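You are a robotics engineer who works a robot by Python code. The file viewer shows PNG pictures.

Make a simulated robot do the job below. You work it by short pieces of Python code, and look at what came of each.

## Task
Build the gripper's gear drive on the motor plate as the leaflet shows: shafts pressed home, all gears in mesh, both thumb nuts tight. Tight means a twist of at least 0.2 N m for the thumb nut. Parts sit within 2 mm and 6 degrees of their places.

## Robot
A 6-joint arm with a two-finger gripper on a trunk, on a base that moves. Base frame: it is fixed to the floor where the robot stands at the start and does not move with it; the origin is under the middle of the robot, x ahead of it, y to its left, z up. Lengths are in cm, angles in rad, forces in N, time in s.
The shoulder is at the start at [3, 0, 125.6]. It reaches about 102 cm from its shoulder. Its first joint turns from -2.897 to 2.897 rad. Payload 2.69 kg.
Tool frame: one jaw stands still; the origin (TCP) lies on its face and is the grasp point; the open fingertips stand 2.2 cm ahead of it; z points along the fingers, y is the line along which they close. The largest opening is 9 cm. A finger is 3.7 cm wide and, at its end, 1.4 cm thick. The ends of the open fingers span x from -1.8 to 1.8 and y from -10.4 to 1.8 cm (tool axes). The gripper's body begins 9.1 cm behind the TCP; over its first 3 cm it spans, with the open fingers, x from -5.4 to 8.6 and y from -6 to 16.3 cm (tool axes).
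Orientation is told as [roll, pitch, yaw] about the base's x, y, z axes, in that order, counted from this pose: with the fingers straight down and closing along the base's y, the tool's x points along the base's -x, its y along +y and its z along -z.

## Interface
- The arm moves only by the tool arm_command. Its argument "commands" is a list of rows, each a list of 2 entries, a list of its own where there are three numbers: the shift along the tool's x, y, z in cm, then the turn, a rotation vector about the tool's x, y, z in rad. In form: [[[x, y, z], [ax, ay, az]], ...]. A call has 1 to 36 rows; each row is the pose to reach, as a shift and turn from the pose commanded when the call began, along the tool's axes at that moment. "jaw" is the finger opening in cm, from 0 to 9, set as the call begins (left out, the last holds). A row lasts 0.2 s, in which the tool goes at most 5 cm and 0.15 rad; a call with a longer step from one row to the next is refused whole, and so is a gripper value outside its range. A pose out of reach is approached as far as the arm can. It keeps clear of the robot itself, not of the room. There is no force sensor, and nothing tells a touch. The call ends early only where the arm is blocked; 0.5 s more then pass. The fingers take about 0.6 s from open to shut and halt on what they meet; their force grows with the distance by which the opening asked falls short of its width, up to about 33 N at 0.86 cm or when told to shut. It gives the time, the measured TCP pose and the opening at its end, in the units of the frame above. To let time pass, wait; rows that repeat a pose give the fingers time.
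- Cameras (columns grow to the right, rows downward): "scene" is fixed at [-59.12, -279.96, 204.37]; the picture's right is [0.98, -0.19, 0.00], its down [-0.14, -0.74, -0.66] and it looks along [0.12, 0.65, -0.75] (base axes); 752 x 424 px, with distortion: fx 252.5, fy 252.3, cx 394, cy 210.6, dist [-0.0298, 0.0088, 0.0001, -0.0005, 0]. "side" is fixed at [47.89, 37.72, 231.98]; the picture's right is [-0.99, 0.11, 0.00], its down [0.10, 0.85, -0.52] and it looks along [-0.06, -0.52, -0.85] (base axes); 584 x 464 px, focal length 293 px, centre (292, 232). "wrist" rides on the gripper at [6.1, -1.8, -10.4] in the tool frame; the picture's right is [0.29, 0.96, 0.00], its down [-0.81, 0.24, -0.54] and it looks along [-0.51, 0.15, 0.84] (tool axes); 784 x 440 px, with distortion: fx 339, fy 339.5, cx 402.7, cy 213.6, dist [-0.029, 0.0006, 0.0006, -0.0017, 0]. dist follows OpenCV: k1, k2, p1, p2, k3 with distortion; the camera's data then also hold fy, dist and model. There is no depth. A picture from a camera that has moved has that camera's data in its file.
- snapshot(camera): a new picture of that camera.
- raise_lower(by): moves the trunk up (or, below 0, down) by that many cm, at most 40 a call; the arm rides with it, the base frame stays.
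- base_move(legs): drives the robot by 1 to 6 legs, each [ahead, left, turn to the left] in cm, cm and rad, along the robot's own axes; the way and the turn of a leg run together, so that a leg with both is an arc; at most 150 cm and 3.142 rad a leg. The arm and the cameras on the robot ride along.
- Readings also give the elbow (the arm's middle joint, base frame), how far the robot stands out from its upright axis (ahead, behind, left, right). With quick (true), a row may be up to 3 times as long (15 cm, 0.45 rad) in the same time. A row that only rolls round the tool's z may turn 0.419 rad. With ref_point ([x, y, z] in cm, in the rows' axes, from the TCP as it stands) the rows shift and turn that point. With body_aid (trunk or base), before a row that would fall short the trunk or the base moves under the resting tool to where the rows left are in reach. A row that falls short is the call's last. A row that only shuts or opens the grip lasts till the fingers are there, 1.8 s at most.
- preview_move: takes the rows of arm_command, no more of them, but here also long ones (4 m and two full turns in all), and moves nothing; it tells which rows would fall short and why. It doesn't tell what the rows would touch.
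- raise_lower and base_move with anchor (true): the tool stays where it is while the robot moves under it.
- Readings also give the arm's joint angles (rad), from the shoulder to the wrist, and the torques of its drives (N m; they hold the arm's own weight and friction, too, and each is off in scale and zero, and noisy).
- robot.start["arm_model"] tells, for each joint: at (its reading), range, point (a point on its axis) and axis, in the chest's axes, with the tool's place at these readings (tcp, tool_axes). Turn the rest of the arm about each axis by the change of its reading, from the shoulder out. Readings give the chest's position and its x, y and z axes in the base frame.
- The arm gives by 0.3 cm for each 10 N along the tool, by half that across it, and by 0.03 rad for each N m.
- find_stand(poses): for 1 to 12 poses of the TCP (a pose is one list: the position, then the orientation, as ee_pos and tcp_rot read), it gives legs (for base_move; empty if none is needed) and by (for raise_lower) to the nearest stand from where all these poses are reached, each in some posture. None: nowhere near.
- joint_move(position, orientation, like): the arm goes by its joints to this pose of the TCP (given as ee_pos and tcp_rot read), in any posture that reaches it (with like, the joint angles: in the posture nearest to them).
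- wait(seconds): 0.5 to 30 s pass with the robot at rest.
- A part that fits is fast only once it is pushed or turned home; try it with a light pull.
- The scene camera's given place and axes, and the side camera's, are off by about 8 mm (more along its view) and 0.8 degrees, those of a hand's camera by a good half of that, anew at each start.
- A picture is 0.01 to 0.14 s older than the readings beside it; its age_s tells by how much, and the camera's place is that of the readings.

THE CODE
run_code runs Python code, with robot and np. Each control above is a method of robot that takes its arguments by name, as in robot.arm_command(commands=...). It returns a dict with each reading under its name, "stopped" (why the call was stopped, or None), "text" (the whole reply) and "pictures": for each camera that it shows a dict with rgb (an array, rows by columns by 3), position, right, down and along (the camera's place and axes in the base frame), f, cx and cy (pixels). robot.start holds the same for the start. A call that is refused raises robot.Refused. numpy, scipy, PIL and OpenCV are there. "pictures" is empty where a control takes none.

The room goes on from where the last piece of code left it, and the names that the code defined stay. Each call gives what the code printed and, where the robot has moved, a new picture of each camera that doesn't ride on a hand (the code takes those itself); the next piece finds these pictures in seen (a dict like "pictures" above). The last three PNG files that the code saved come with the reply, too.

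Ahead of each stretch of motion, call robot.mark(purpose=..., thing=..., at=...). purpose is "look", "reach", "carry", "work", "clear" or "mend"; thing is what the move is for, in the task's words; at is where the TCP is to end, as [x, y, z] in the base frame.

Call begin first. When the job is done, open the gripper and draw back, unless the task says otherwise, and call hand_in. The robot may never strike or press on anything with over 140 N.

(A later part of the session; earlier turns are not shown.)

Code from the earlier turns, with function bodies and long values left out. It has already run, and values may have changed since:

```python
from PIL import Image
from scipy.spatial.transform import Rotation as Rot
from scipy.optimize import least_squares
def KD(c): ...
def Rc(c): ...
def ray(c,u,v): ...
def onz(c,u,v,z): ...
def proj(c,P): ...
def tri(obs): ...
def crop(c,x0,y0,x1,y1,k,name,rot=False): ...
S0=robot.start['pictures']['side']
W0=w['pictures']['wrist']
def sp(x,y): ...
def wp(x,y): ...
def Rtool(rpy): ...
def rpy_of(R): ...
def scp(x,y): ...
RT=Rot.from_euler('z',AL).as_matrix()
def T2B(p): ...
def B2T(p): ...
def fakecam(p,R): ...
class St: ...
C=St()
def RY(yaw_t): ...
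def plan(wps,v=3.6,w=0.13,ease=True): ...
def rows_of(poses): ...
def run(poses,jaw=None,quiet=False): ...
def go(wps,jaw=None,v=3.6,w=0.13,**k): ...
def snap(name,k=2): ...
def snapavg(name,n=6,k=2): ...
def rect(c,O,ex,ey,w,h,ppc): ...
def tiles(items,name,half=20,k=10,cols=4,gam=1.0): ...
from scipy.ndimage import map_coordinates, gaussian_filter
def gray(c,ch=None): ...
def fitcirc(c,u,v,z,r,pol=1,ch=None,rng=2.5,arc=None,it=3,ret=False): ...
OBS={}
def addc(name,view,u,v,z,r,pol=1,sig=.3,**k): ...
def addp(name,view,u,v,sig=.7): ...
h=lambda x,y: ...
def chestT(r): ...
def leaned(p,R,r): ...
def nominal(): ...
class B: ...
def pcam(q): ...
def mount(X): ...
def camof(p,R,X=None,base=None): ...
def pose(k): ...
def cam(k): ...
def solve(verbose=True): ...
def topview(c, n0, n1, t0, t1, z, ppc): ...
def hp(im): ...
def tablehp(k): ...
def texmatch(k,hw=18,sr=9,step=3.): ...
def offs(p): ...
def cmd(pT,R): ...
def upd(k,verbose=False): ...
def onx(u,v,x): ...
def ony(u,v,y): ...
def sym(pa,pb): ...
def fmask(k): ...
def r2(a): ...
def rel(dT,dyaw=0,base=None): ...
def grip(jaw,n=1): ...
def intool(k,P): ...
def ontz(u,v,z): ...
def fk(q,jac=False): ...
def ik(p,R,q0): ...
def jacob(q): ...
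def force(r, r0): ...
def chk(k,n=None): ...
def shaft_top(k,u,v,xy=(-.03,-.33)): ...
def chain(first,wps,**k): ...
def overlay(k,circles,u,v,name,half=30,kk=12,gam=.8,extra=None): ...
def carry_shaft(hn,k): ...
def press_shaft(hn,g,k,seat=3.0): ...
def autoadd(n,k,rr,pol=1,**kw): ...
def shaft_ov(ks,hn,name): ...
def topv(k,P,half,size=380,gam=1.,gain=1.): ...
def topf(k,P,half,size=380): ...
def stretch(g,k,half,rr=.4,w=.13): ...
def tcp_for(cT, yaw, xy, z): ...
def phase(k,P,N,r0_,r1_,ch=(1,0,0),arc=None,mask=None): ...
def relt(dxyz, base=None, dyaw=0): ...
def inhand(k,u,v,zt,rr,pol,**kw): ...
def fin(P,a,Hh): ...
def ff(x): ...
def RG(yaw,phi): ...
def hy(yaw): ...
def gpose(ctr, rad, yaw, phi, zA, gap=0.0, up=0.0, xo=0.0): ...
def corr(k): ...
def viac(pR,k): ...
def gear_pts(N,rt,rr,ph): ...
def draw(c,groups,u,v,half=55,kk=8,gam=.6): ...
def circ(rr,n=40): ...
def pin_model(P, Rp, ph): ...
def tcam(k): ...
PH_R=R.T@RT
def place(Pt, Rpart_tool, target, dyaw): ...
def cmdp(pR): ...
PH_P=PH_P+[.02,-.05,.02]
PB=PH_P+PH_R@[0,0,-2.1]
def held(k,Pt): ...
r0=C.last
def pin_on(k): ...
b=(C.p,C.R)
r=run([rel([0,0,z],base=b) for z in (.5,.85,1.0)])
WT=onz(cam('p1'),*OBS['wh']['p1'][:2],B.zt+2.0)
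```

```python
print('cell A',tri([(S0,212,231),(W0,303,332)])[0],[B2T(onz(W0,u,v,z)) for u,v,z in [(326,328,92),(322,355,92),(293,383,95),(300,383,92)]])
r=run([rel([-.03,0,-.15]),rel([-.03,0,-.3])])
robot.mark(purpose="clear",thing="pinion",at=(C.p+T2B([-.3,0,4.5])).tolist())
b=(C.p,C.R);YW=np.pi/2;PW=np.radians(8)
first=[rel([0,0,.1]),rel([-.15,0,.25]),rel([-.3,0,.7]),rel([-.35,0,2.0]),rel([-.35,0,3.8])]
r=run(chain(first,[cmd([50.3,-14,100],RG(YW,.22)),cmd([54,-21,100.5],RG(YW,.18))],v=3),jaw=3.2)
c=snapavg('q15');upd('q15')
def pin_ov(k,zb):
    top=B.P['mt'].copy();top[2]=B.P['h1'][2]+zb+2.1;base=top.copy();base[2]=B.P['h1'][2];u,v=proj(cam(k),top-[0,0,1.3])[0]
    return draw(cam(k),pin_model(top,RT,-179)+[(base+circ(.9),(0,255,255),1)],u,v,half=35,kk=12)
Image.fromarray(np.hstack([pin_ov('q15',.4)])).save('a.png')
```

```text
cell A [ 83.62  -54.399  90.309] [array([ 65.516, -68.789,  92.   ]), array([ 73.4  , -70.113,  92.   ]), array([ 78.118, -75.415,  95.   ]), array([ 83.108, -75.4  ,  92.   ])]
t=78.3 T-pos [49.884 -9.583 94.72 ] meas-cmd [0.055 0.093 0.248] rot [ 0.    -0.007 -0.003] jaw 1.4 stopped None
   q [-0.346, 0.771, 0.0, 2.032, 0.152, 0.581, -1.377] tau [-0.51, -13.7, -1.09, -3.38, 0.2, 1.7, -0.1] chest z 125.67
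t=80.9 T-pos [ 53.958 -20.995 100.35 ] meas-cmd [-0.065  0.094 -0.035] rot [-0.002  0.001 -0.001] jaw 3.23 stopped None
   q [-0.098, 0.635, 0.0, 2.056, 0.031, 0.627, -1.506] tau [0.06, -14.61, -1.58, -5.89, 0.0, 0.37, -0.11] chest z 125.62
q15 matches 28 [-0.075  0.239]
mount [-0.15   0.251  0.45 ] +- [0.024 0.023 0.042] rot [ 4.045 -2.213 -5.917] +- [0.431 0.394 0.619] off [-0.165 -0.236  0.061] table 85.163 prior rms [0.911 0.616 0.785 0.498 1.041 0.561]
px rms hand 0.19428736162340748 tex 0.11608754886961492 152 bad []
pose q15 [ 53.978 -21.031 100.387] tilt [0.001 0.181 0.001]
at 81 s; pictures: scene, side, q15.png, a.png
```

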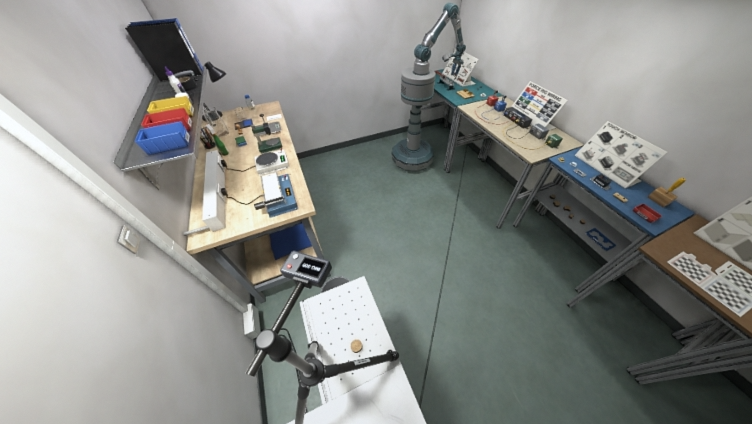

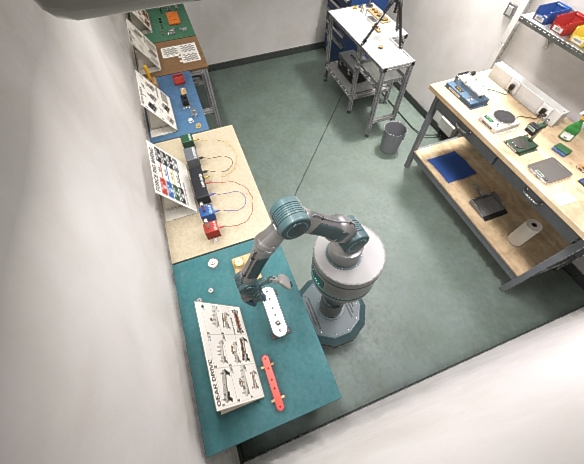

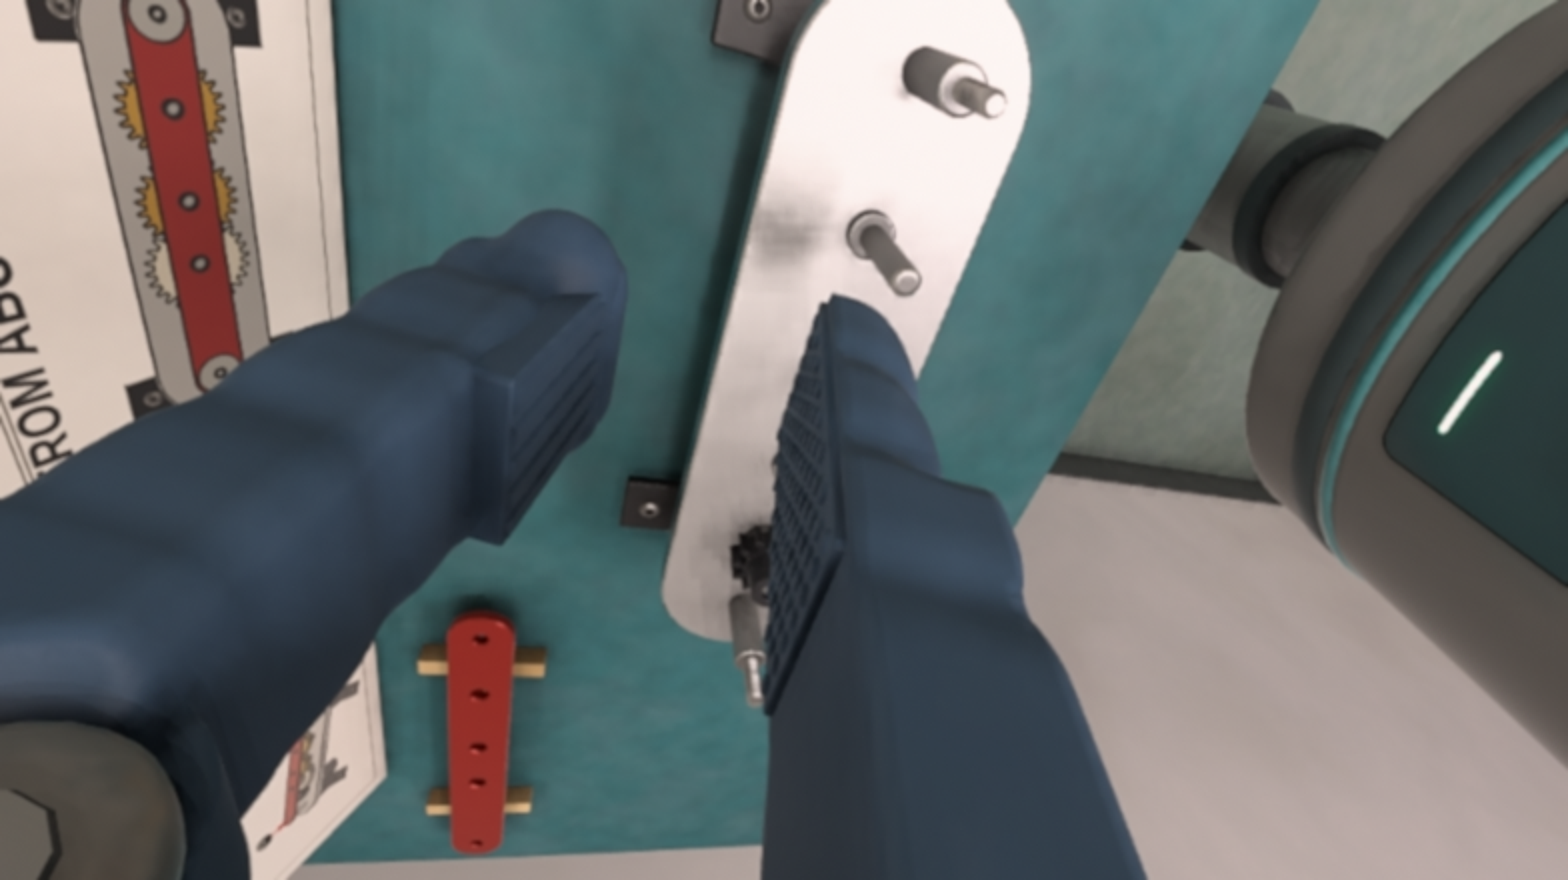

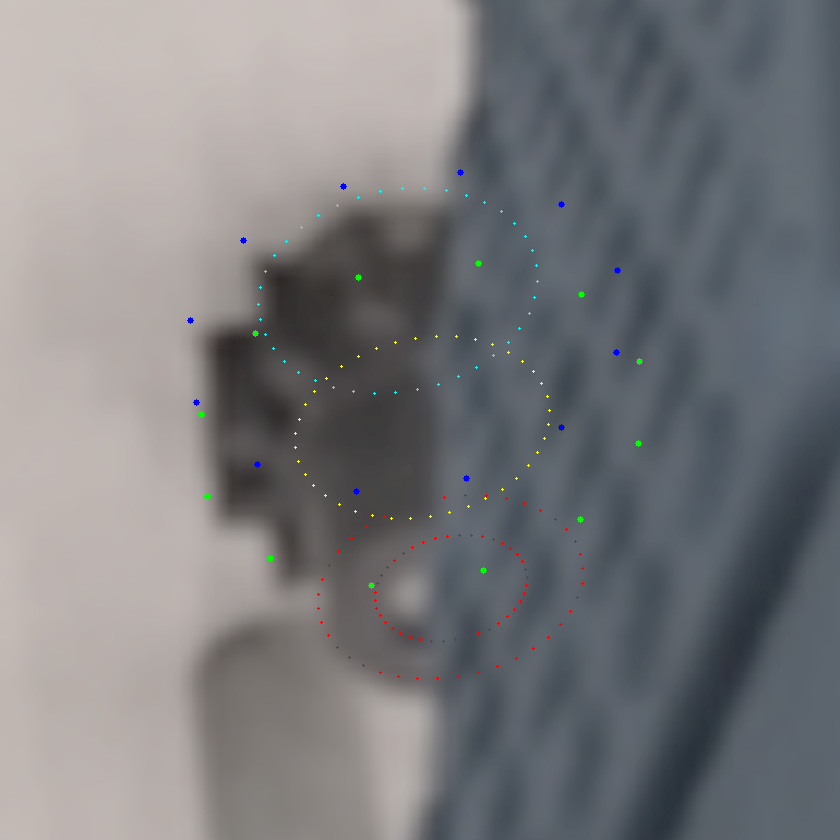

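```python
L=[autoadd('pR','q15',.2,-1),addp('pL','q15',377.3,350.3,.8)]
L+=[addc('t3','q15',453.3,140.3,B.P['h3'][2]+3.6,.27,-1),addp('scBL','q15',324.5,254.7,.6),addp('scBL','q8',280.7,109.2,.6),addp('scBR','q15',379.5,3.5,.8)]
solve(False);tiles(L,'a.png',half=15,k=10,cols=6)
print([(n,B2T(B.P[n])) for n in ['pR','pL','mt','h1','h2','h3']],B2T(onz(cam('q15'),*OBS['t3']['q15'][:2],B.P['h3'][2]+3.6)))
WT=onz(cam('p1'),*OBS['wh']['p1'][:2],B.zt+2.0)
print(np.round(phase('p1',WT-[0,0,1.2],26,2.5,2.75),1),np.round(phase('p1',WT,12,1.05,1.35),1))
robot.mark(purpose="reach",thing="white gear",at=gpose(WT,1.36,YW,PW,1.05)[0].tolist())
r=go([cmd([64,-40,98.5],RG(YW,.15)),cmdp(gpose(WT,1.36,YW,PW,1.05,.5,4.5))],jaw=3.7)
c=snapavg('w1');upd('w1')
Image.fromarray(np.hstack([topv('w1',WT,3.4,700),topv('w1',WT-[0,0,1.2],3.4,700)])).save('b.png')
```

```text
pR q15 [497.027  52.023   0.203   0.119]
t3 q15 [452.881 140.108   0.295   0.061]
mount [-0.15   0.25   0.448] +- [0.024 0.023 0.042] rot [ 4.063 -2.202 -5.889] +- [0.431 0.394 0.618] off [-0.165 -0.236  0.061] table 85.164 prior rms [0.911 0.617 0.785 0.5   1.041 0.562]
px rms hand 0.19353425588036993 tex 0.1153155773527601 152 bad []
[('pR', array([ 50.399, -26.387,  95.76 ])), ('pL', array([50.356, -6.18 , 95.75 ])), ('mt', array([50.354, -9.65 , 93.504])), ('h1', array([ 50.363, -13.477,  91.106])), ('h2', array([ 50.375, -17.137,  91.106])), ('h3', array([ 50.388, -21.988,  91.106]))] [ 50.335 -22.006  94.706]
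[[-3.5 -3.9 -4.4 -4.2 -4.  -2.8 -2.5 -2.4 -1.6 -1.5 -2.  -2.2]
 [48.  49.3 40.3 39.4 43.4 47.6 45.6 46.1 42.1 32.2 41.9 44.2]] [[ 11.1   9.9   9.3  12.1 -14.3  11.8 -13.4   3.    7.    9.5  10.1  10.6]
 [ 37.1  35.8  33.1  23.2   9.5   0.8   0.5   2.2  16.6  31.   36.8  45.6]]
t=84.4 T-pos [ 71.81  -54.113  92.62 ] meas-cmd [0.148 0.022 0.017] rot [-0.003  0.002  0.002] jaw 3.74 stopped None
   q [0.415, 1.162, 0.0, 1.122, -0.07, 0.979, -1.95] tau [0.13, -22.09, -1.42, -8.08, -0.08, 0.22, -0.02] chest z 125.6
w1 matches 49 [-0.172  0.259]
mount [-0.157  0.25   0.444] +- [0.023 0.023 0.042] rot [ 4.093 -2.207 -5.971] +- [0.399 0.373 0.58 ] off [-0.159 -0.233  0.061] table 85.171 prior rms [0.902 0.615 0.779 0.501 1.04  0.577]
px rms hand 0.1931081377584054 tex 0.11586851231828632 170 bad []
pose w1 [ 71.79  -54.153  92.672] tilt [-0.002  0.139  0.002]
at 84 s; pictures: scene, side, a.png, w1.png, b.png
```

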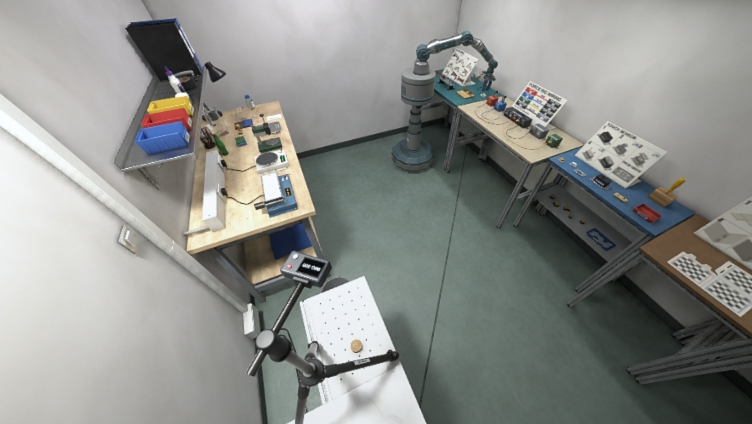

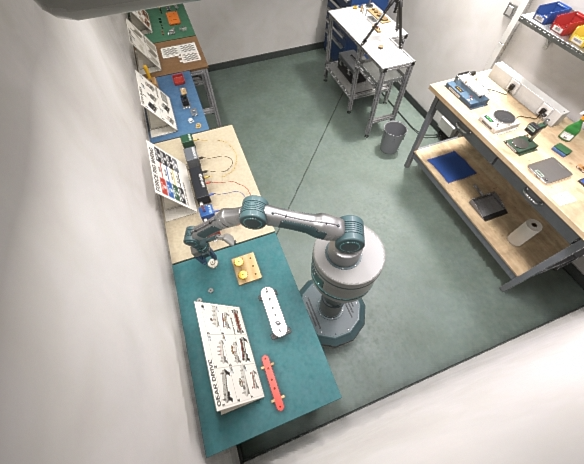

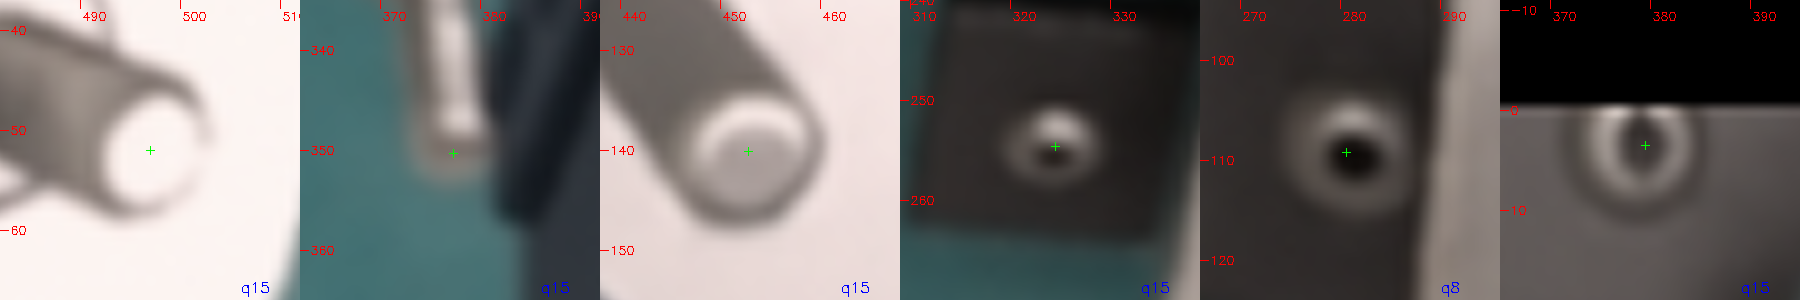

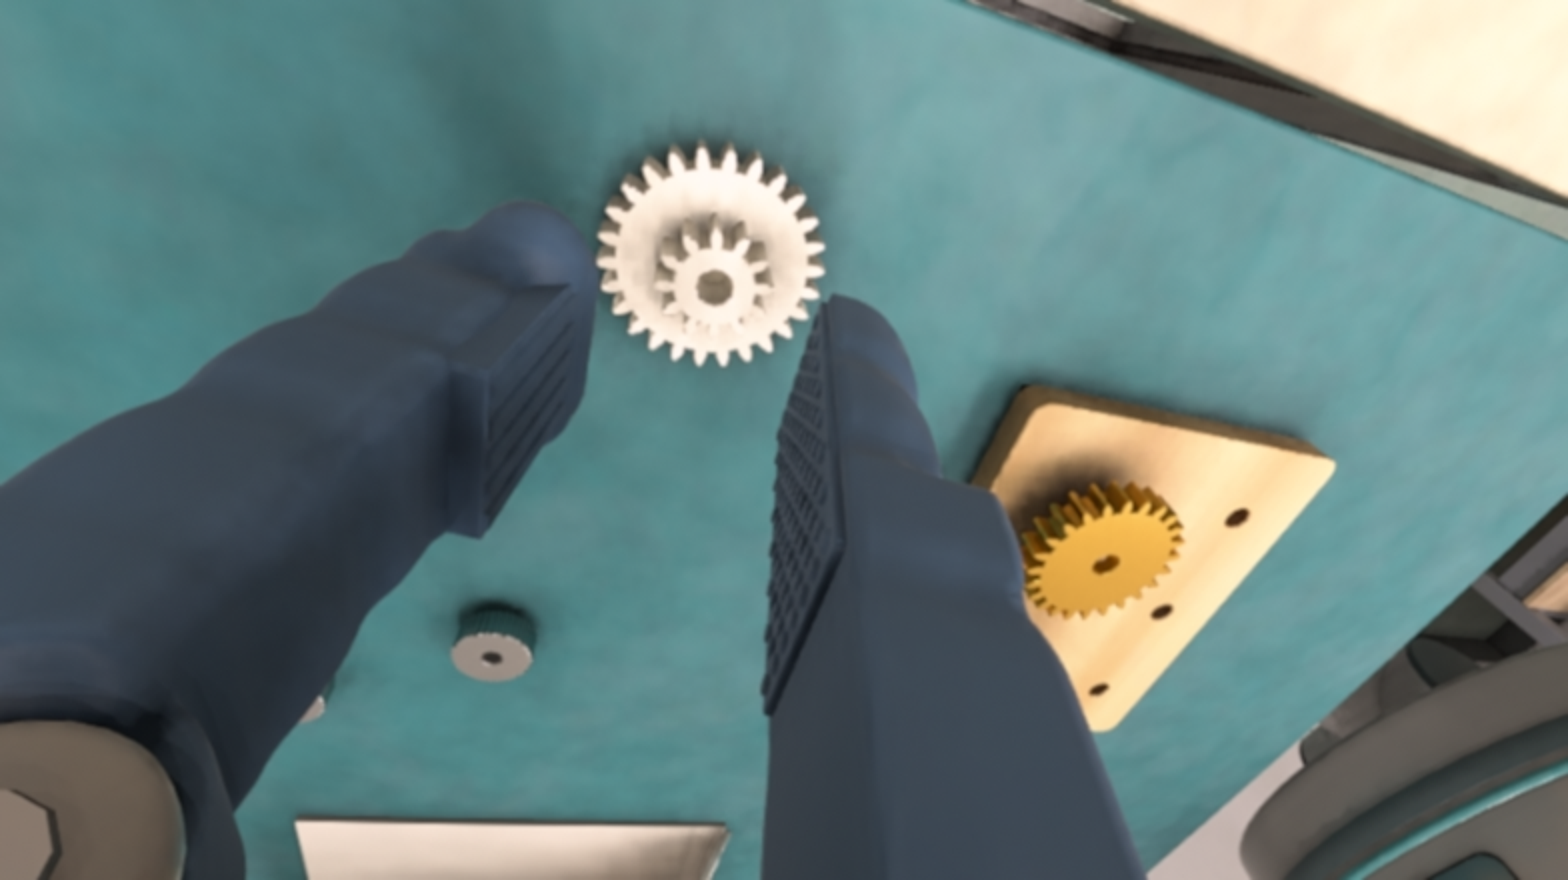

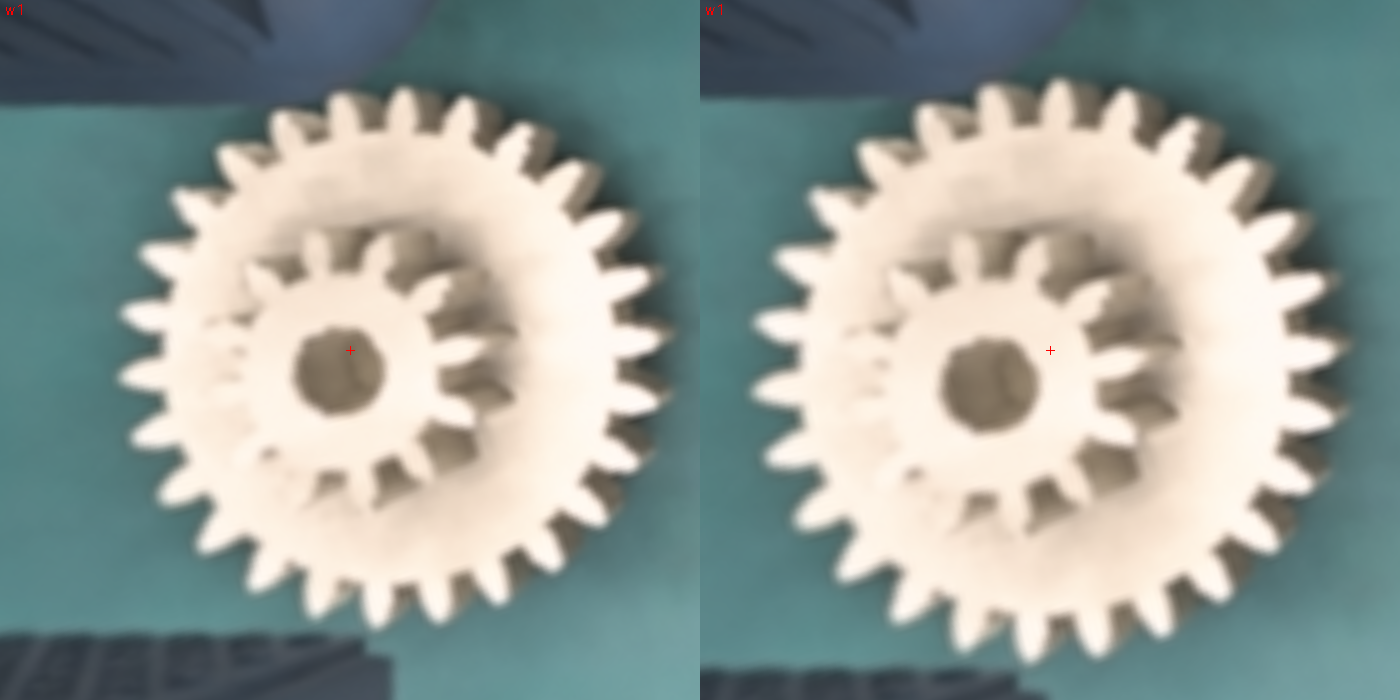

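```python
def fitgear(c,P,N,r0_,r1_,ch=(1,0,0),lo=None,hi=None,arc=None,fixc=False,sign=1):
    g=gray(c,ch)*sign
    if lo is not None: g=np.clip((g-lo)/(hi-lo),0,1)
    P=np.array(P,float);th=np.linspace(-np.pi,np.pi,40*N,endpoint=False);rr=np.linspace(r0_,r1_,6)
    for it in range(4):
        Q=P+(rr[:,None,None]*np.stack([np.cos(th),np.sin(th),0*th],-1)[None])@RT.T;uv=pcam((Q-c['position'])@Rc(c).T)
        s=map_coordinates(g,[uv[...,1],uv[...,0]],order=1,mode='nearest').mean(0);s=s-gaussian_filter(s,24,mode='wrap')
        z=s*np.exp(1j*N*th);z=gaussian_filter(z.real,20,mode='wrap')+1j*gaussian_filter(z.imag,20,mode='wrap')
        m=np.ones(len(th),bool) if arc is None else ((np.degrees(th)-arc[0])%360<=(arc[1]-arc[0])%360)
        p0=np.angle(z[m].sum());d=np.angle(z*np.exp(-1j*p0))/N;wt=np.minimum(abs(z),np.median(abs(z[m])))*m
        if fixc: x=np.zeros(3);break
        A=np.c_[1+0*th,-np.sin(th)/rr.mean(),np.cos(th)/rr.mean()];x=np.linalg.lstsq(A*wt[:,None],d*wt,rcond=None)[0];P=P+T2B([x[1],x[2],0])
    return P,np.degrees(p0/N+x[0])
L=[addc('wh','w1',357,143,B.zt+2,.43,1),addc('n1','w1',246,328.5,B.zt+1.3,.3,1,ch=[1,0,0]),autoadd('y1','w1',.43)]
for k in ['p1','w1']:
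    P,ph=fitgear(cam(k),WT-[0,0,1.2],26,2.45,2.72,lo=190,hi=235);addp('whw',k,*proj(cam(k),P)[0],.3);print(k,B2T(P),ph)
solve(False)
for n in ['wh','whw','n1','y1','y2']: print(n,B2T(B.P[n]),B.P[n][2]-B.zt)
print(fitgear(cam('w1'),B.P['wh'],12,1.05,1.35,lo=200,hi=240,arc=(160,50),fixc=True))
```

```text
wh w1 [356.858 143.46    0.444   0.148]
n1 w1 [245.721 328.48    0.311   0.13 ]
y1 w1 [552.527 281.835   0.416   0.214]
p1 [ 73.129 -54.085  85.964] -2.9161108463275522
w1 [ 73.    -54.042  85.964] -2.8762130405842488
mount [-0.157  0.249  0.445] +- [0.023 0.023 0.042] rot [ 4.109 -2.198 -5.961] +- [0.398 0.372 0.579] off [-0.159 -0.234  0.061] table 85.171 prior rms [0.902 0.615 0.78  0.501 1.04  0.577]
px rms hand 0.18873315519303568 tex 0.11579999737870139 170 bad []
wh [ 73.025 -54.104  87.448] 2.2775492016004932
whw [ 73.018 -54.108  86.144] 0.9729044005117515
n1 [ 77.409 -38.981  86.553] 1.3820632455413318
y1 [ 59.464 -48.552  88.862] 3.691428106244558
y2 [ 59.426 -40.538  88.857] 3.686479329893018
(array([ 83.828, -35.111,  87.448]), np.float64(10.473013613491732))
at 84 s; pictures: none, as the robot has not moved
```

```python
WT=B.P['wh'].copy();WT[2]-=.04;YW=np.radians(85.7);r0=C.last
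r=go([viac(gpose(WT,1.36,YW,PW,1.05,.4,2.0),'w1'),viac(gpose(WT,1.36,YW,PW,1.05,.32,.7),'w1'),viac(gpose(WT,1.36,YW,PW,1.05,.15,0),'w1')],v=1.4)
print(force(r,r0))
c=snapavg('w2',k=0);upd('w2')
def white_model(P,Rp,ph):
    f=lambda Q,z:P+(Q+[0,0,z])@Rp.T
    return [(f(circ(.44),0),(255,0,0),1),(f(gear_pts(12,1.4,0,ph),0),(255,0,0),3),(f(gear_pts(26,2.8,0,ph),-1.3),(0,200,0),3),(f(gear_pts(26,2.8,0,ph),-2.2),(0,0,255),2)]
print('edge in tool',intool('w2',WT+hy(YW)*1.36),'err',B2T(pose('w2')[0]-gpose(WT,1.36,YW,PW,1.05,.15,0)[0]))
Image.fromarray(draw(cam('w2'),white_model(B.P['wh'],RT,10.7),360,170,half=85,kk=6,gam=1.3)).save('a.png')
```

```text
t=86.0 T-pos [ 71.571 -53.828  88.46 ] meas-cmd [-0.037  0.16   0.093] rot [-0.003  0.001  0.005] jaw 3.74 stopped None
   q [0.415, 1.237, 0.0, 1.091, -0.059, 0.942, -1.88] tau [0.68, -21.5, -1.35, -7.54, -0.01, 0.3, -0.16] chest z 125.6
[0.721 0.264 0.732]
w2 matches 20 [0.048 0.179]
mount [-0.15   0.254  0.449] +- [0.022 0.022 0.041] rot [ 3.992 -2.283 -5.922] +- [0.392 0.365 0.555] off [-0.161 -0.227  0.06 ] table 85.159 prior rms [0.898 0.614 0.787 0.501 1.045 0.6  ]
px rms hand 0.1883443709021509 tex 0.1177479052273327 173 bad []
pose w2 [ 71.554 -53.883  88.423] tilt [ 0.006  0.14  -0.073]
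edge in tool [ 0.11  -0.264  0.987] err [-0.18   0.124 -0.015]
at 86 s; pictures: scene, side, a.png
```

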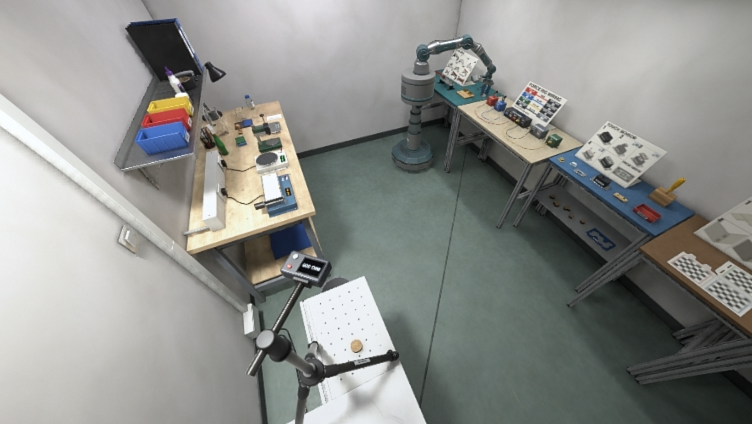

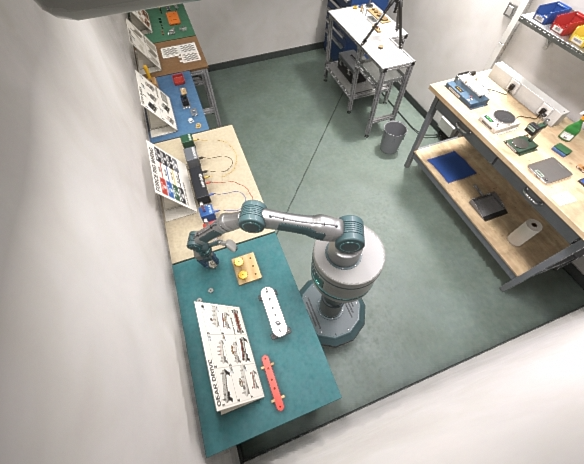

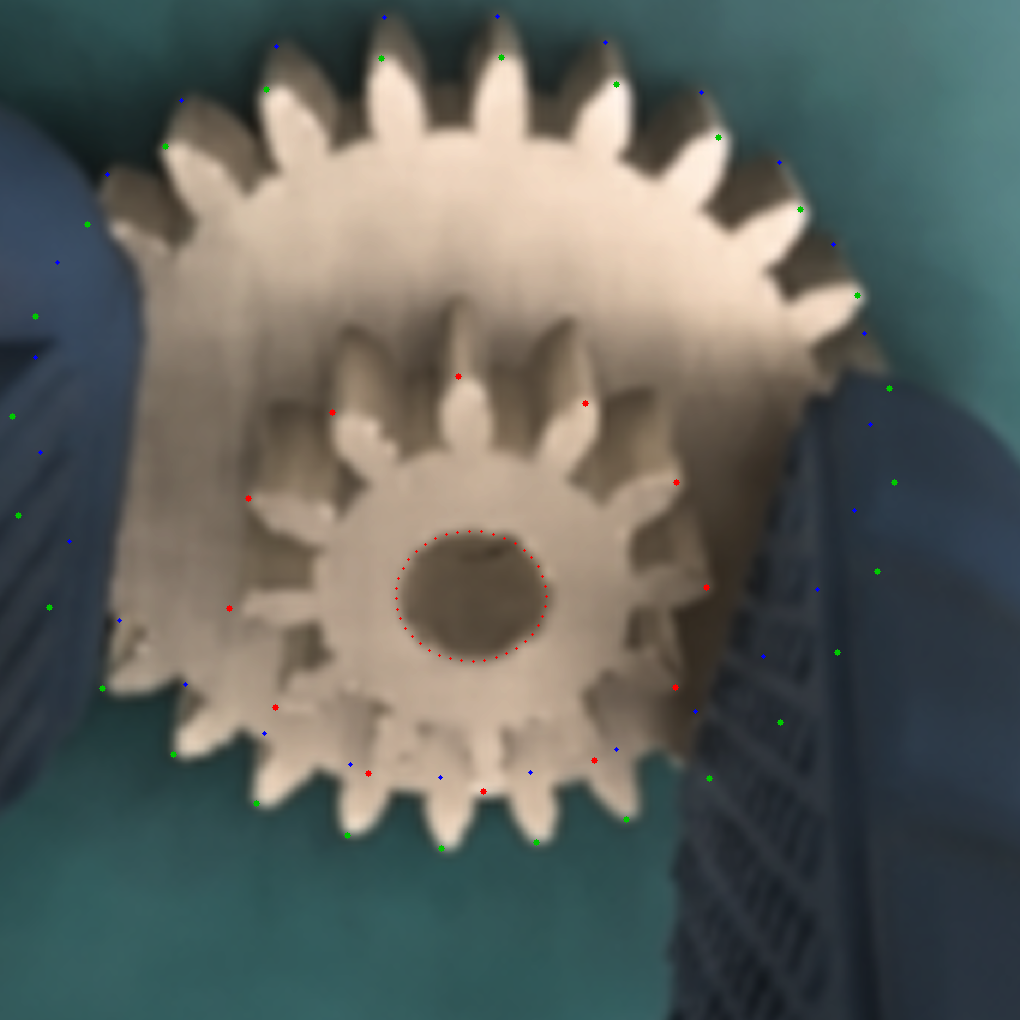

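```python
r=run([rel([.2,-.08,0])]);r=grip(2.0)
c=chk('w3');print(force(r,r0))
p,R=pose('w3');WH_P=R.T@(B.P['wh']-p);WH_R=R.T@RT
robot.mark(purpose="carry",thing="white gear",at=T2B([49.1,-13.5,94.7]).tolist())
r=run([rel([0,0,z]) for z in (.4,1.2,2.6,4.0)])
c=snapavg('w4',k=0);upd('w4')
Image.fromarray(np.hstack([draw(tcam(k),white_model(WH_P,WH_R,10.7),365,170,half=80,kk=6,gam=1.3) for k in ['w3','w4']])).save('a.png')
```

```text
t=86.6 T-pos [ 71.78  -53.858  88.34 ] meas-cmd [-0.028  0.21  -0.027] rot [-0.002  0.003  0.005] jaw 3.74 stopped None
   q [0.415, 1.241, 0.0, 1.079, -0.058, 0.951, -1.88] tau [0.07, -21.79, -1.23, -7.72, 0.01, 0.33, -0.1] chest z 125.6
t=87.8 T-pos [ 71.792 -53.892  88.32 ] meas-cmd [-0.016  0.176 -0.047] rot [-0.004 -0.005  0.005] jaw 2.6 stopped None
   q [0.415, 1.239, 0.0, 1.086, -0.058, 0.941, -1.88] tau [0.17, -21.87, -1.18, -8.1, -0.05, 0.45, -0.12] chest z 125.6
w3 matches 18 [-0.009  0.096]
mount [-0.149  0.25   0.451] +- [0.022 0.022 0.041] rot [ 4.046 -2.245 -5.743] +- [0.389 0.361 0.541] off [-0.159 -0.224  0.059] table 85.157 prior rms [0.9   0.613 0.805 0.504 1.039 0.596]
px rms hand 0.188956417451966 tex 0.11846599992591678 173 bad []
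pose w3 [ 71.805 -53.924  88.457] tilt [ 0.004  0.135 -0.073]
[ 0.584 -0.256 -0.337]
t=89.1 T-pos [ 71.571 -53.828  92.57 ] meas-cmd [-0.237  0.24   0.203] rot [-0.003 -0.005  0.005] jaw 2.6 stopped None
   q [0.415, 1.162, 0.0, 1.127, -0.056, 0.976, -1.883] tau [-0.42, -21.38, -1.64, -8.16, -0.04, 0.33, -0.04] chest z 125.6
w4 matches 43 [-0.011  0.155]
mount [-0.149  0.25   0.452] +- [0.021 0.022 0.041] rot [ 4.074 -2.287 -5.688] +- [0.373 0.351 0.524] off [-0.163 -0.215  0.062] table 85.153 prior rms [0.909 0.623 0.823 0.505 1.05  0.639]
px rms hand 0.18918803938603151 tex 0.1206812550381926 176 bad []
pose w4 [ 71.732 -53.935  92.543] tilt [ 0.004  0.136 -0.073]
at 89 s; pictures: scene, side, a.png
```

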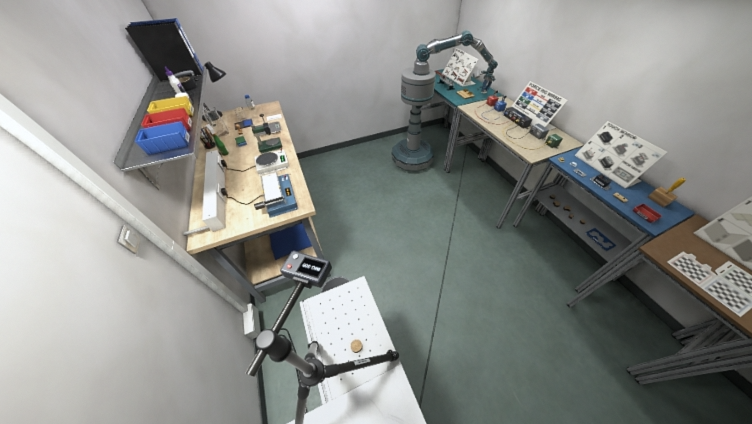

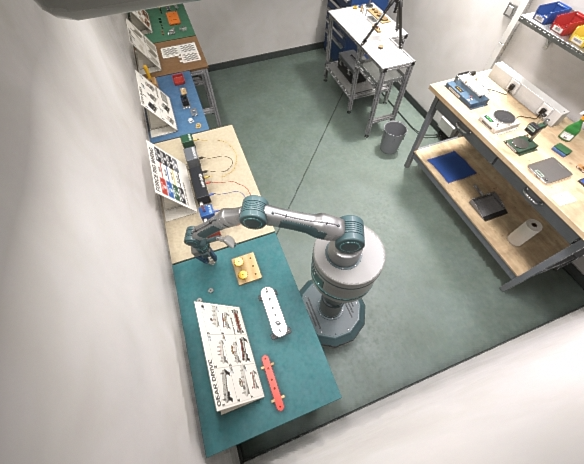

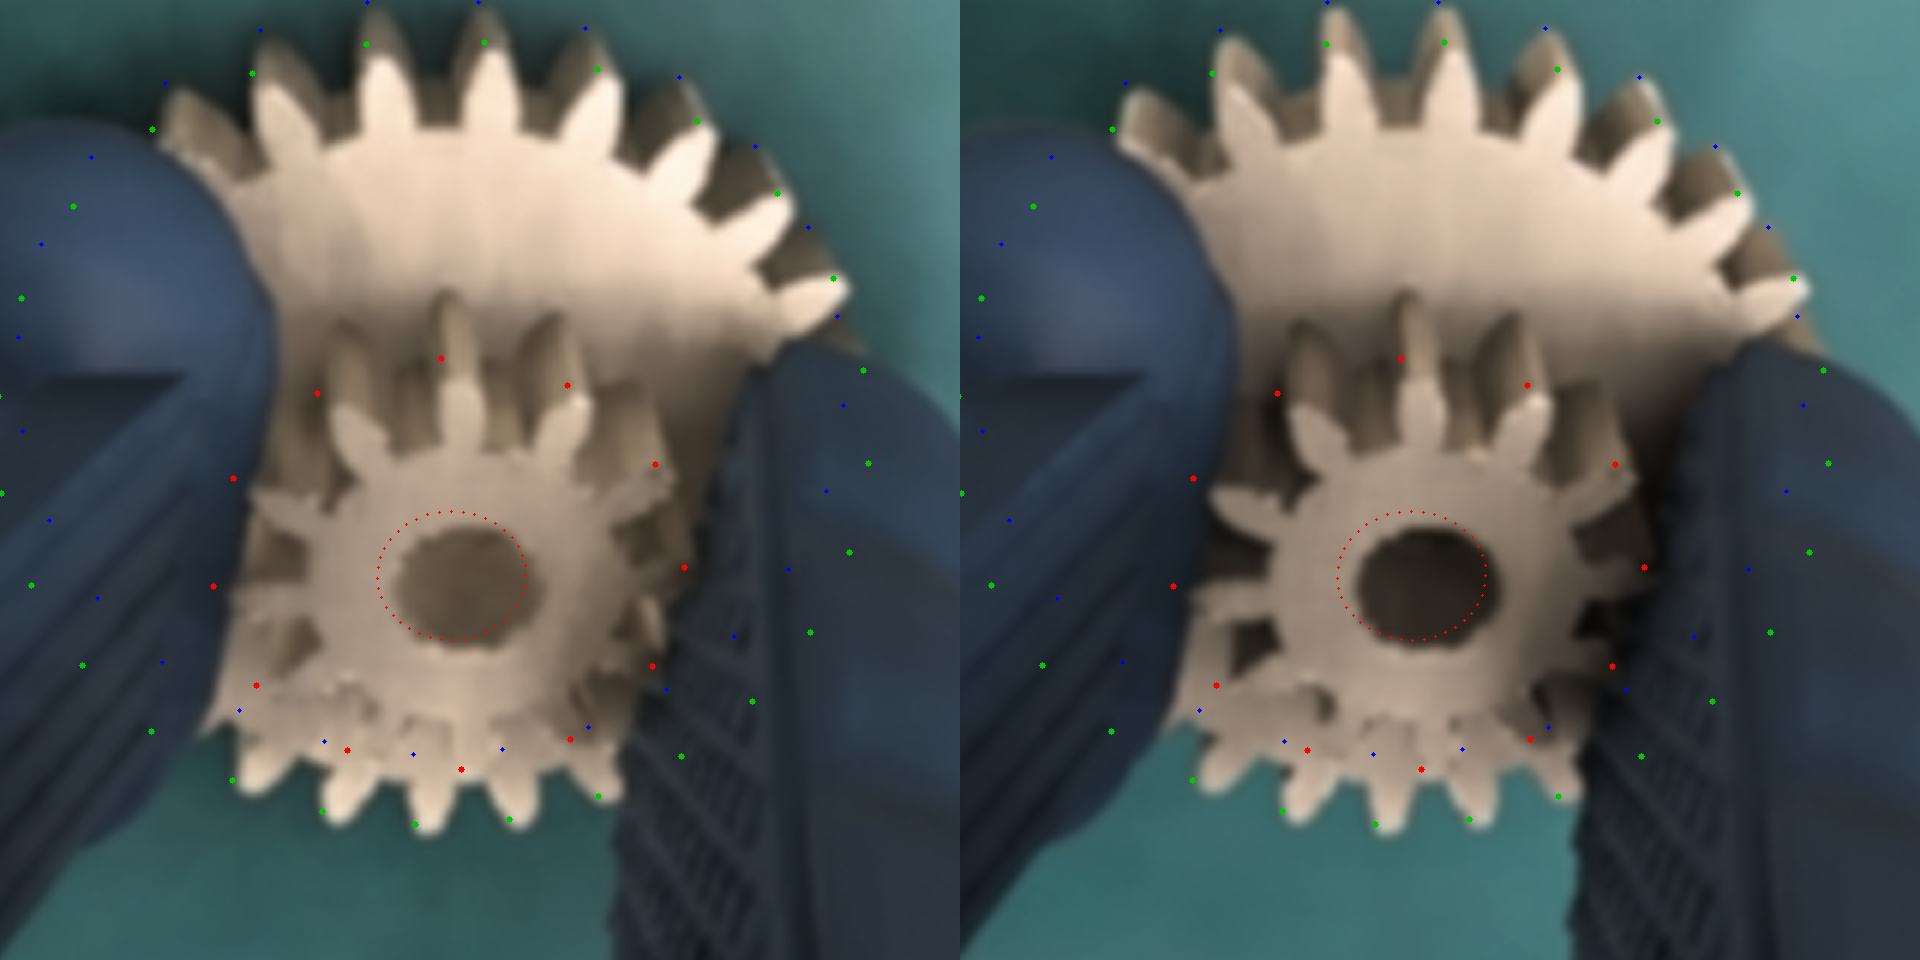

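```python
def pnp_hand(k,P0,R0_,pts,uv,sig=.5,st=.03,sz=.08):
    c=tcam(k);uv=np.array(uv,float);pts=np.array(pts,float)
    pr=proj(c,P0+pts@R0_.T);idx=[np.argmin(np.linalg.norm(pr-q+[2,1.5],axis=1)) for q in uv];M=pts[idx]
    def f(x):
        R=R0_@Rot.from_rotvec(x[3:]).as_matrix();return np.r_[((proj(c,P0+R0_@x[:3]+M@R.T)-uv)/sig).ravel(),x[3:5]/st,x[2]/sz]
    s=least_squares(f,np.zeros(6),loss='soft_l1');print('pnp',s.x,'rms',np.sqrt((s.fun[:-3]**2).mean())*sig)
    return P0+R0_@s.x[:3],R0_@Rot.from_rotvec(s.x[3:]).as_matrix()
uv=(np.array([(1340,54),(1452,52),(1568,77),(1668,128),(1749,202),(1807,288),(1232,84),(1120,143),(1204,791),(1292,823),(1387,833),(1482,825),(1574,799),(1428,588),(1428,588),(1428,588),(1419,378),(1541,396),(1634,478),(1292,410),(1211,492)])-[960,0])/6+[285,90]
pts=np.vstack([gear_pts(26,2.8,0,10.7)+[0,0,-1.3],gear_pts(12,1.38,0,10.7),[[0,0,0]]])
WH_P,WH_R=pnp_hand('w4',WH_P,WH_R,pts,uv)
WB=WH_P+WH_R@[0,0,-2.2];DYW=np.radians(2.8)
T1=B.P['h1']+[0,0,3.6]
wps=[cmdp(place(WB,WH_R,T2B([66,-42,95]),DYW)),cmdp(place(WB,WH_R,T2B([55,-23,97.6]),DYW)),cmdp(place(WB,WH_R,T1+T2B([.3,-.6,2.4]),DYW)),cmdp(place(WB,WH_R,T1+[0,0,.45],DYW))]
r=go(wps)
c=snapavg('w5');upd('w5');r0=C.last
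print('bottom-top',B2T(held('w5',WB)-B.P['h1']-[0,0,3.6]),'axis',B2T(pose('w5')[1]@WH_R[:,2]))
Image.fromarray(draw(tcam('w5'),white_model(WH_P,WH_R,10.7),365,170,half=80,kk=6,gam=1.3)).save('a.png')
```

```text
pnp [-0.094  0.021  0.076 -0.004 -0.014  0.004] rms 0.4165273607523096
t=93.3 T-pos [ 49.351 -13.303  98.29 ] meas-cmd [0.107 0.138 0.049] rot [-0.003  0.003 -0.   ] jaw 2.6 stopped None
   q [-0.283, 0.63, 0.0, 2.176, 0.099, 0.476, -1.354] tau [0.16, -13.45, -1.41, -5.82, 0.06, 0.39, -0.1] chest z 125.57
w5 matches 41 [-0.026  0.278]
mount [-0.146  0.249  0.45 ] +- [0.021 0.022 0.041] rot [ 4.049 -2.275 -5.727] +- [0.373 0.35  0.519] off [-0.157 -0.223  0.064] table 85.152 prior rms [0.921 0.622 0.826 0.504 1.062 0.643]
px rms hand 0.18965553491376644 tex 0.12054431023629775 176 bad []
pose w5 [ 49.238 -13.403  98.339] tilt [ 0.003  0.151 -0.028]
bottom-top [ 0.006 -0.039  0.48 ] axis [0.002 0.001 1.   ]
at 93 s; pictures: scene, side, w5.png, a.png
```

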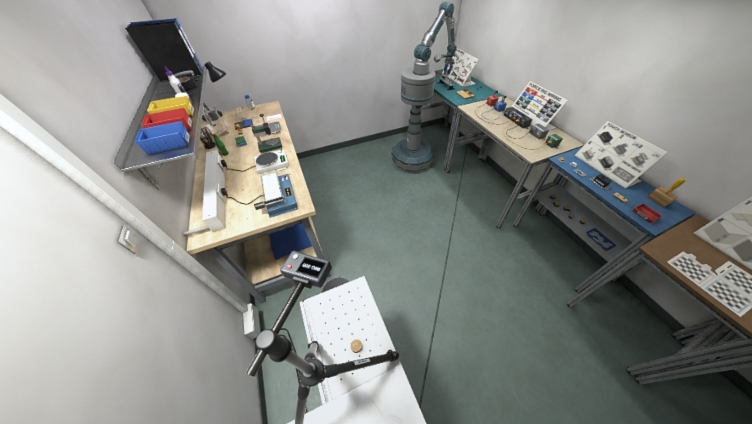

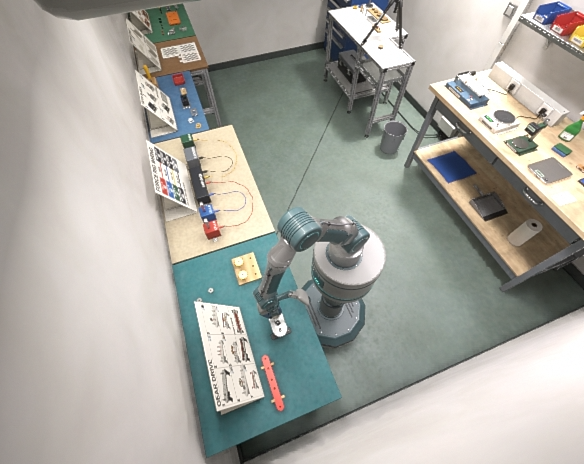

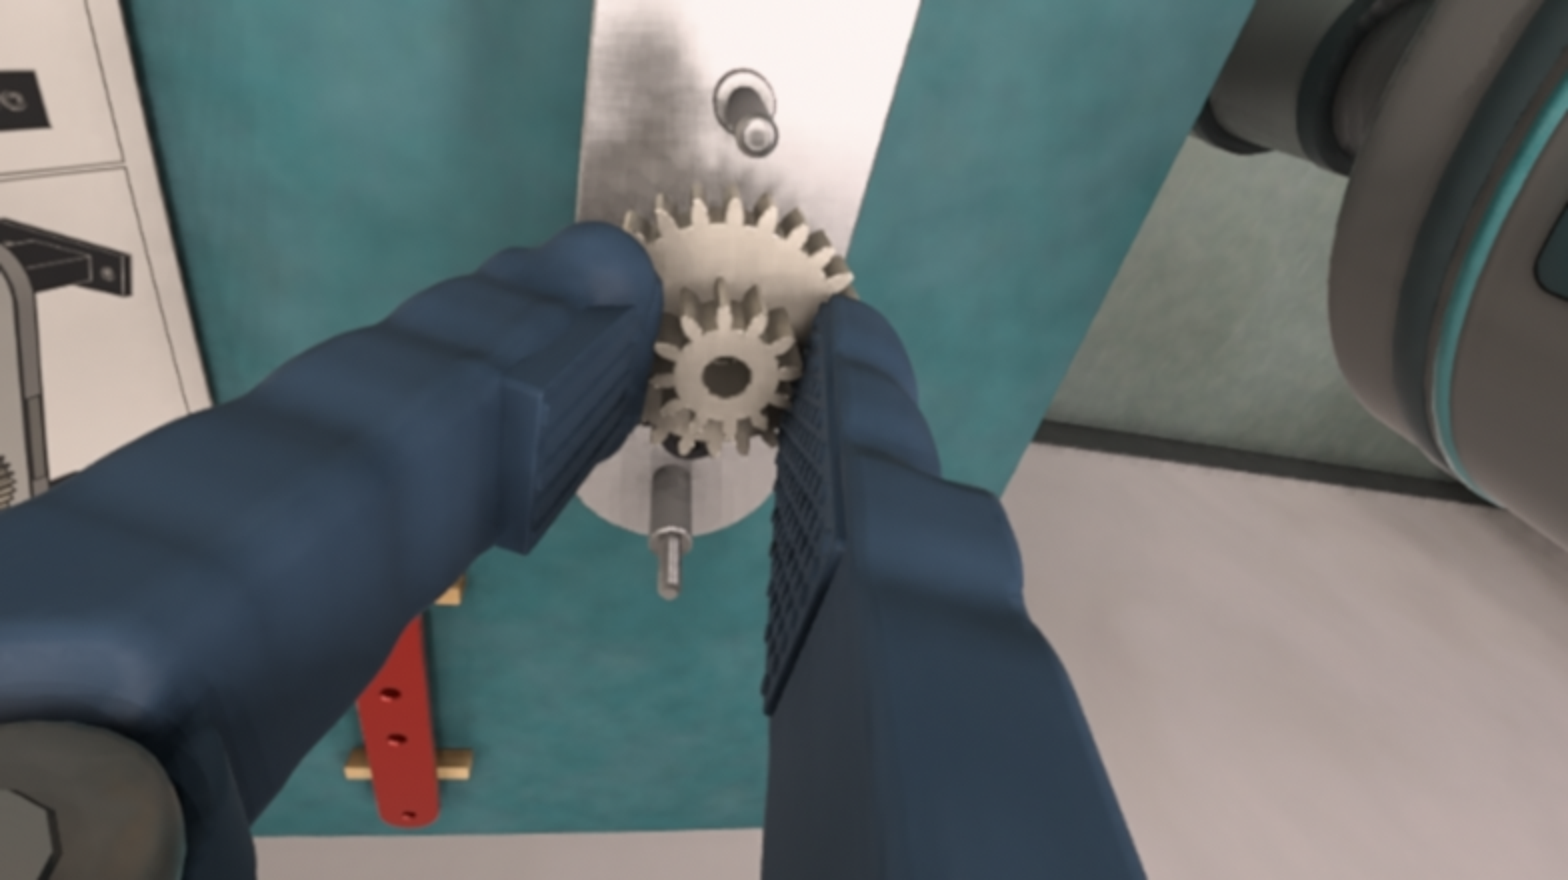

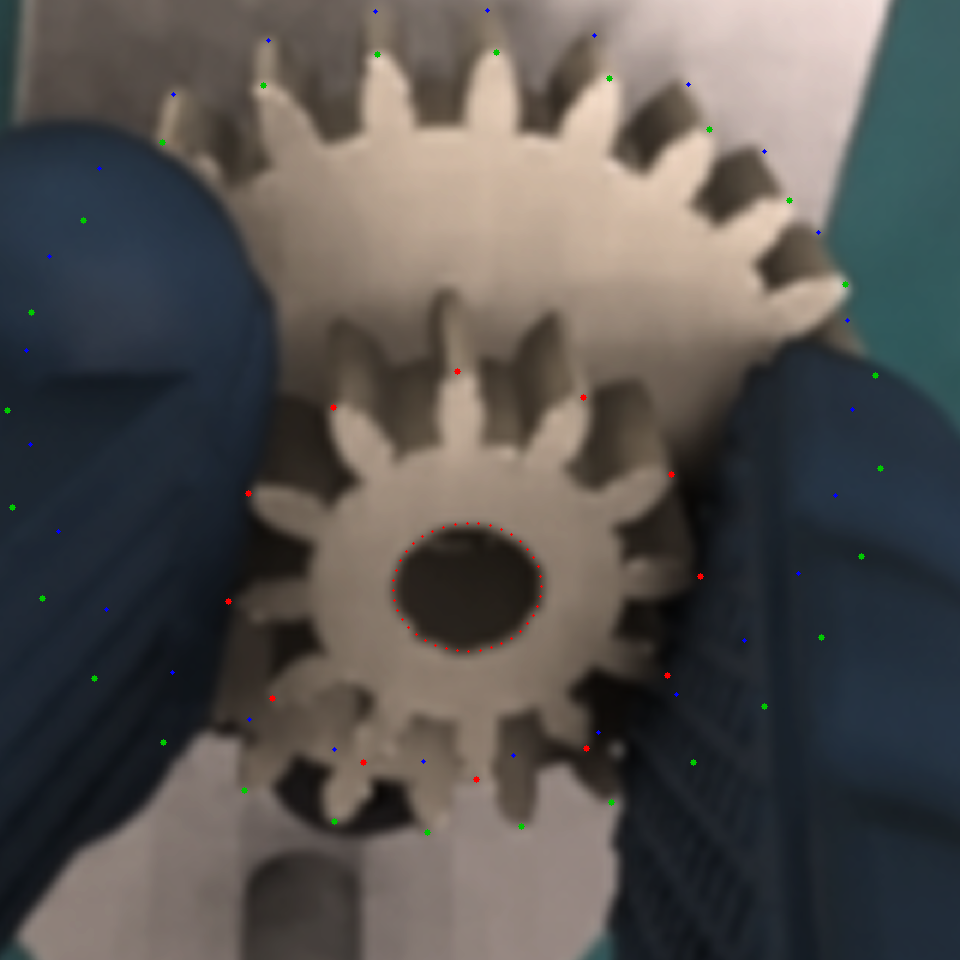

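```python
a=fitcirc(cam('w5'),378.3,67.3,B.P['h2'][2]+3.6,.4,1,arc=(300,170));print(a,B2T(onz(cam('w5'),*a[:2],B.P['h2'][2]+3.6)-B.P['h2']))
b=(C.p,C.R)
r=run([rel([-.02,.02,z],base=b) for z in (-.25,-.5,-.75,-1.1)]);F=force(r,r0);print('F',F)
if F[2]<4:
    r=run([rel([-.02,.02,z],base=b) for z in (-1.6,-2.2,-2.6)]);print('F',force(r,r0))
c=chk('w6');print('bottom-plate',B2T(held('w6',WB)-B.P['h1']))
top=B.P['mt'].copy();top[2]=B.P['h1'][2]+2.5
Image.fromarray(np.hstack([draw(tcam('w6'),white_model(WH_P,WH_R,10.7),365,170,half=80,kk=6,gam=1.),draw(cam('w6'),pin_model(top,RT,-179),350,225,half=40,kk=12,gam=.7)])).save('a.png')
```

```text
(np.float64(377.9381682880587), np.float64(67.1963865022606), np.float64(0.39885155122342314), np.float64(0.02977957719721194)) [ 0.016 -0.001  3.6  ]
t=94.4 T-pos [ 49.102 -13.479  97.19 ] meas-cmd [-0.122 -0.058  0.049] rot [-0.004  0.001 -0.   ] jaw 2.6 stopped None
   q [-0.286, 0.656, 0.0, 2.176, 0.103, 0.45, -1.356] tau [-0.84, -14.27, -1.22, -4.43, 0.16, 0.58, -0.14] chest z 125.57
F [ 2.169 -1.504 -1.736]
t=95.3 T-pos [ 49.097 -13.416  95.59 ] meas-cmd [-0.127  0.006 -0.051] rot [-0.004  0.001 -0.   ] jaw 2.6 stopped None
   q [-0.286, 0.693, 0.0, 2.171, 0.11, 0.417, -1.363] tau [-0.67, -14.32, -1.18, -4.38, 0.14, 0.77, -0.14] chest z 125.57
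F [ 2.496 -1.071 -2.645]
w6 matches 38 [-0.088  0.218]
mount [-0.147  0.25   0.45 ] +- [0.021 0.022 0.041] rot [ 4.03  -2.281 -5.707] +- [0.372 0.35  0.517] off [-0.157 -0.224  0.063] table 85.152 prior rms [0.919 0.621 0.82  0.503 1.054 0.636]
px rms hand 0.1892572475632584 tex 0.11991202490602859 176 bad []
pose w6 [ 49.162 -13.342  95.654] tilt [ 0.002  0.149 -0.029]
bottom-plate [-0.062  0.02   1.397]
at 95 s; pictures: scene, side, a.png
```

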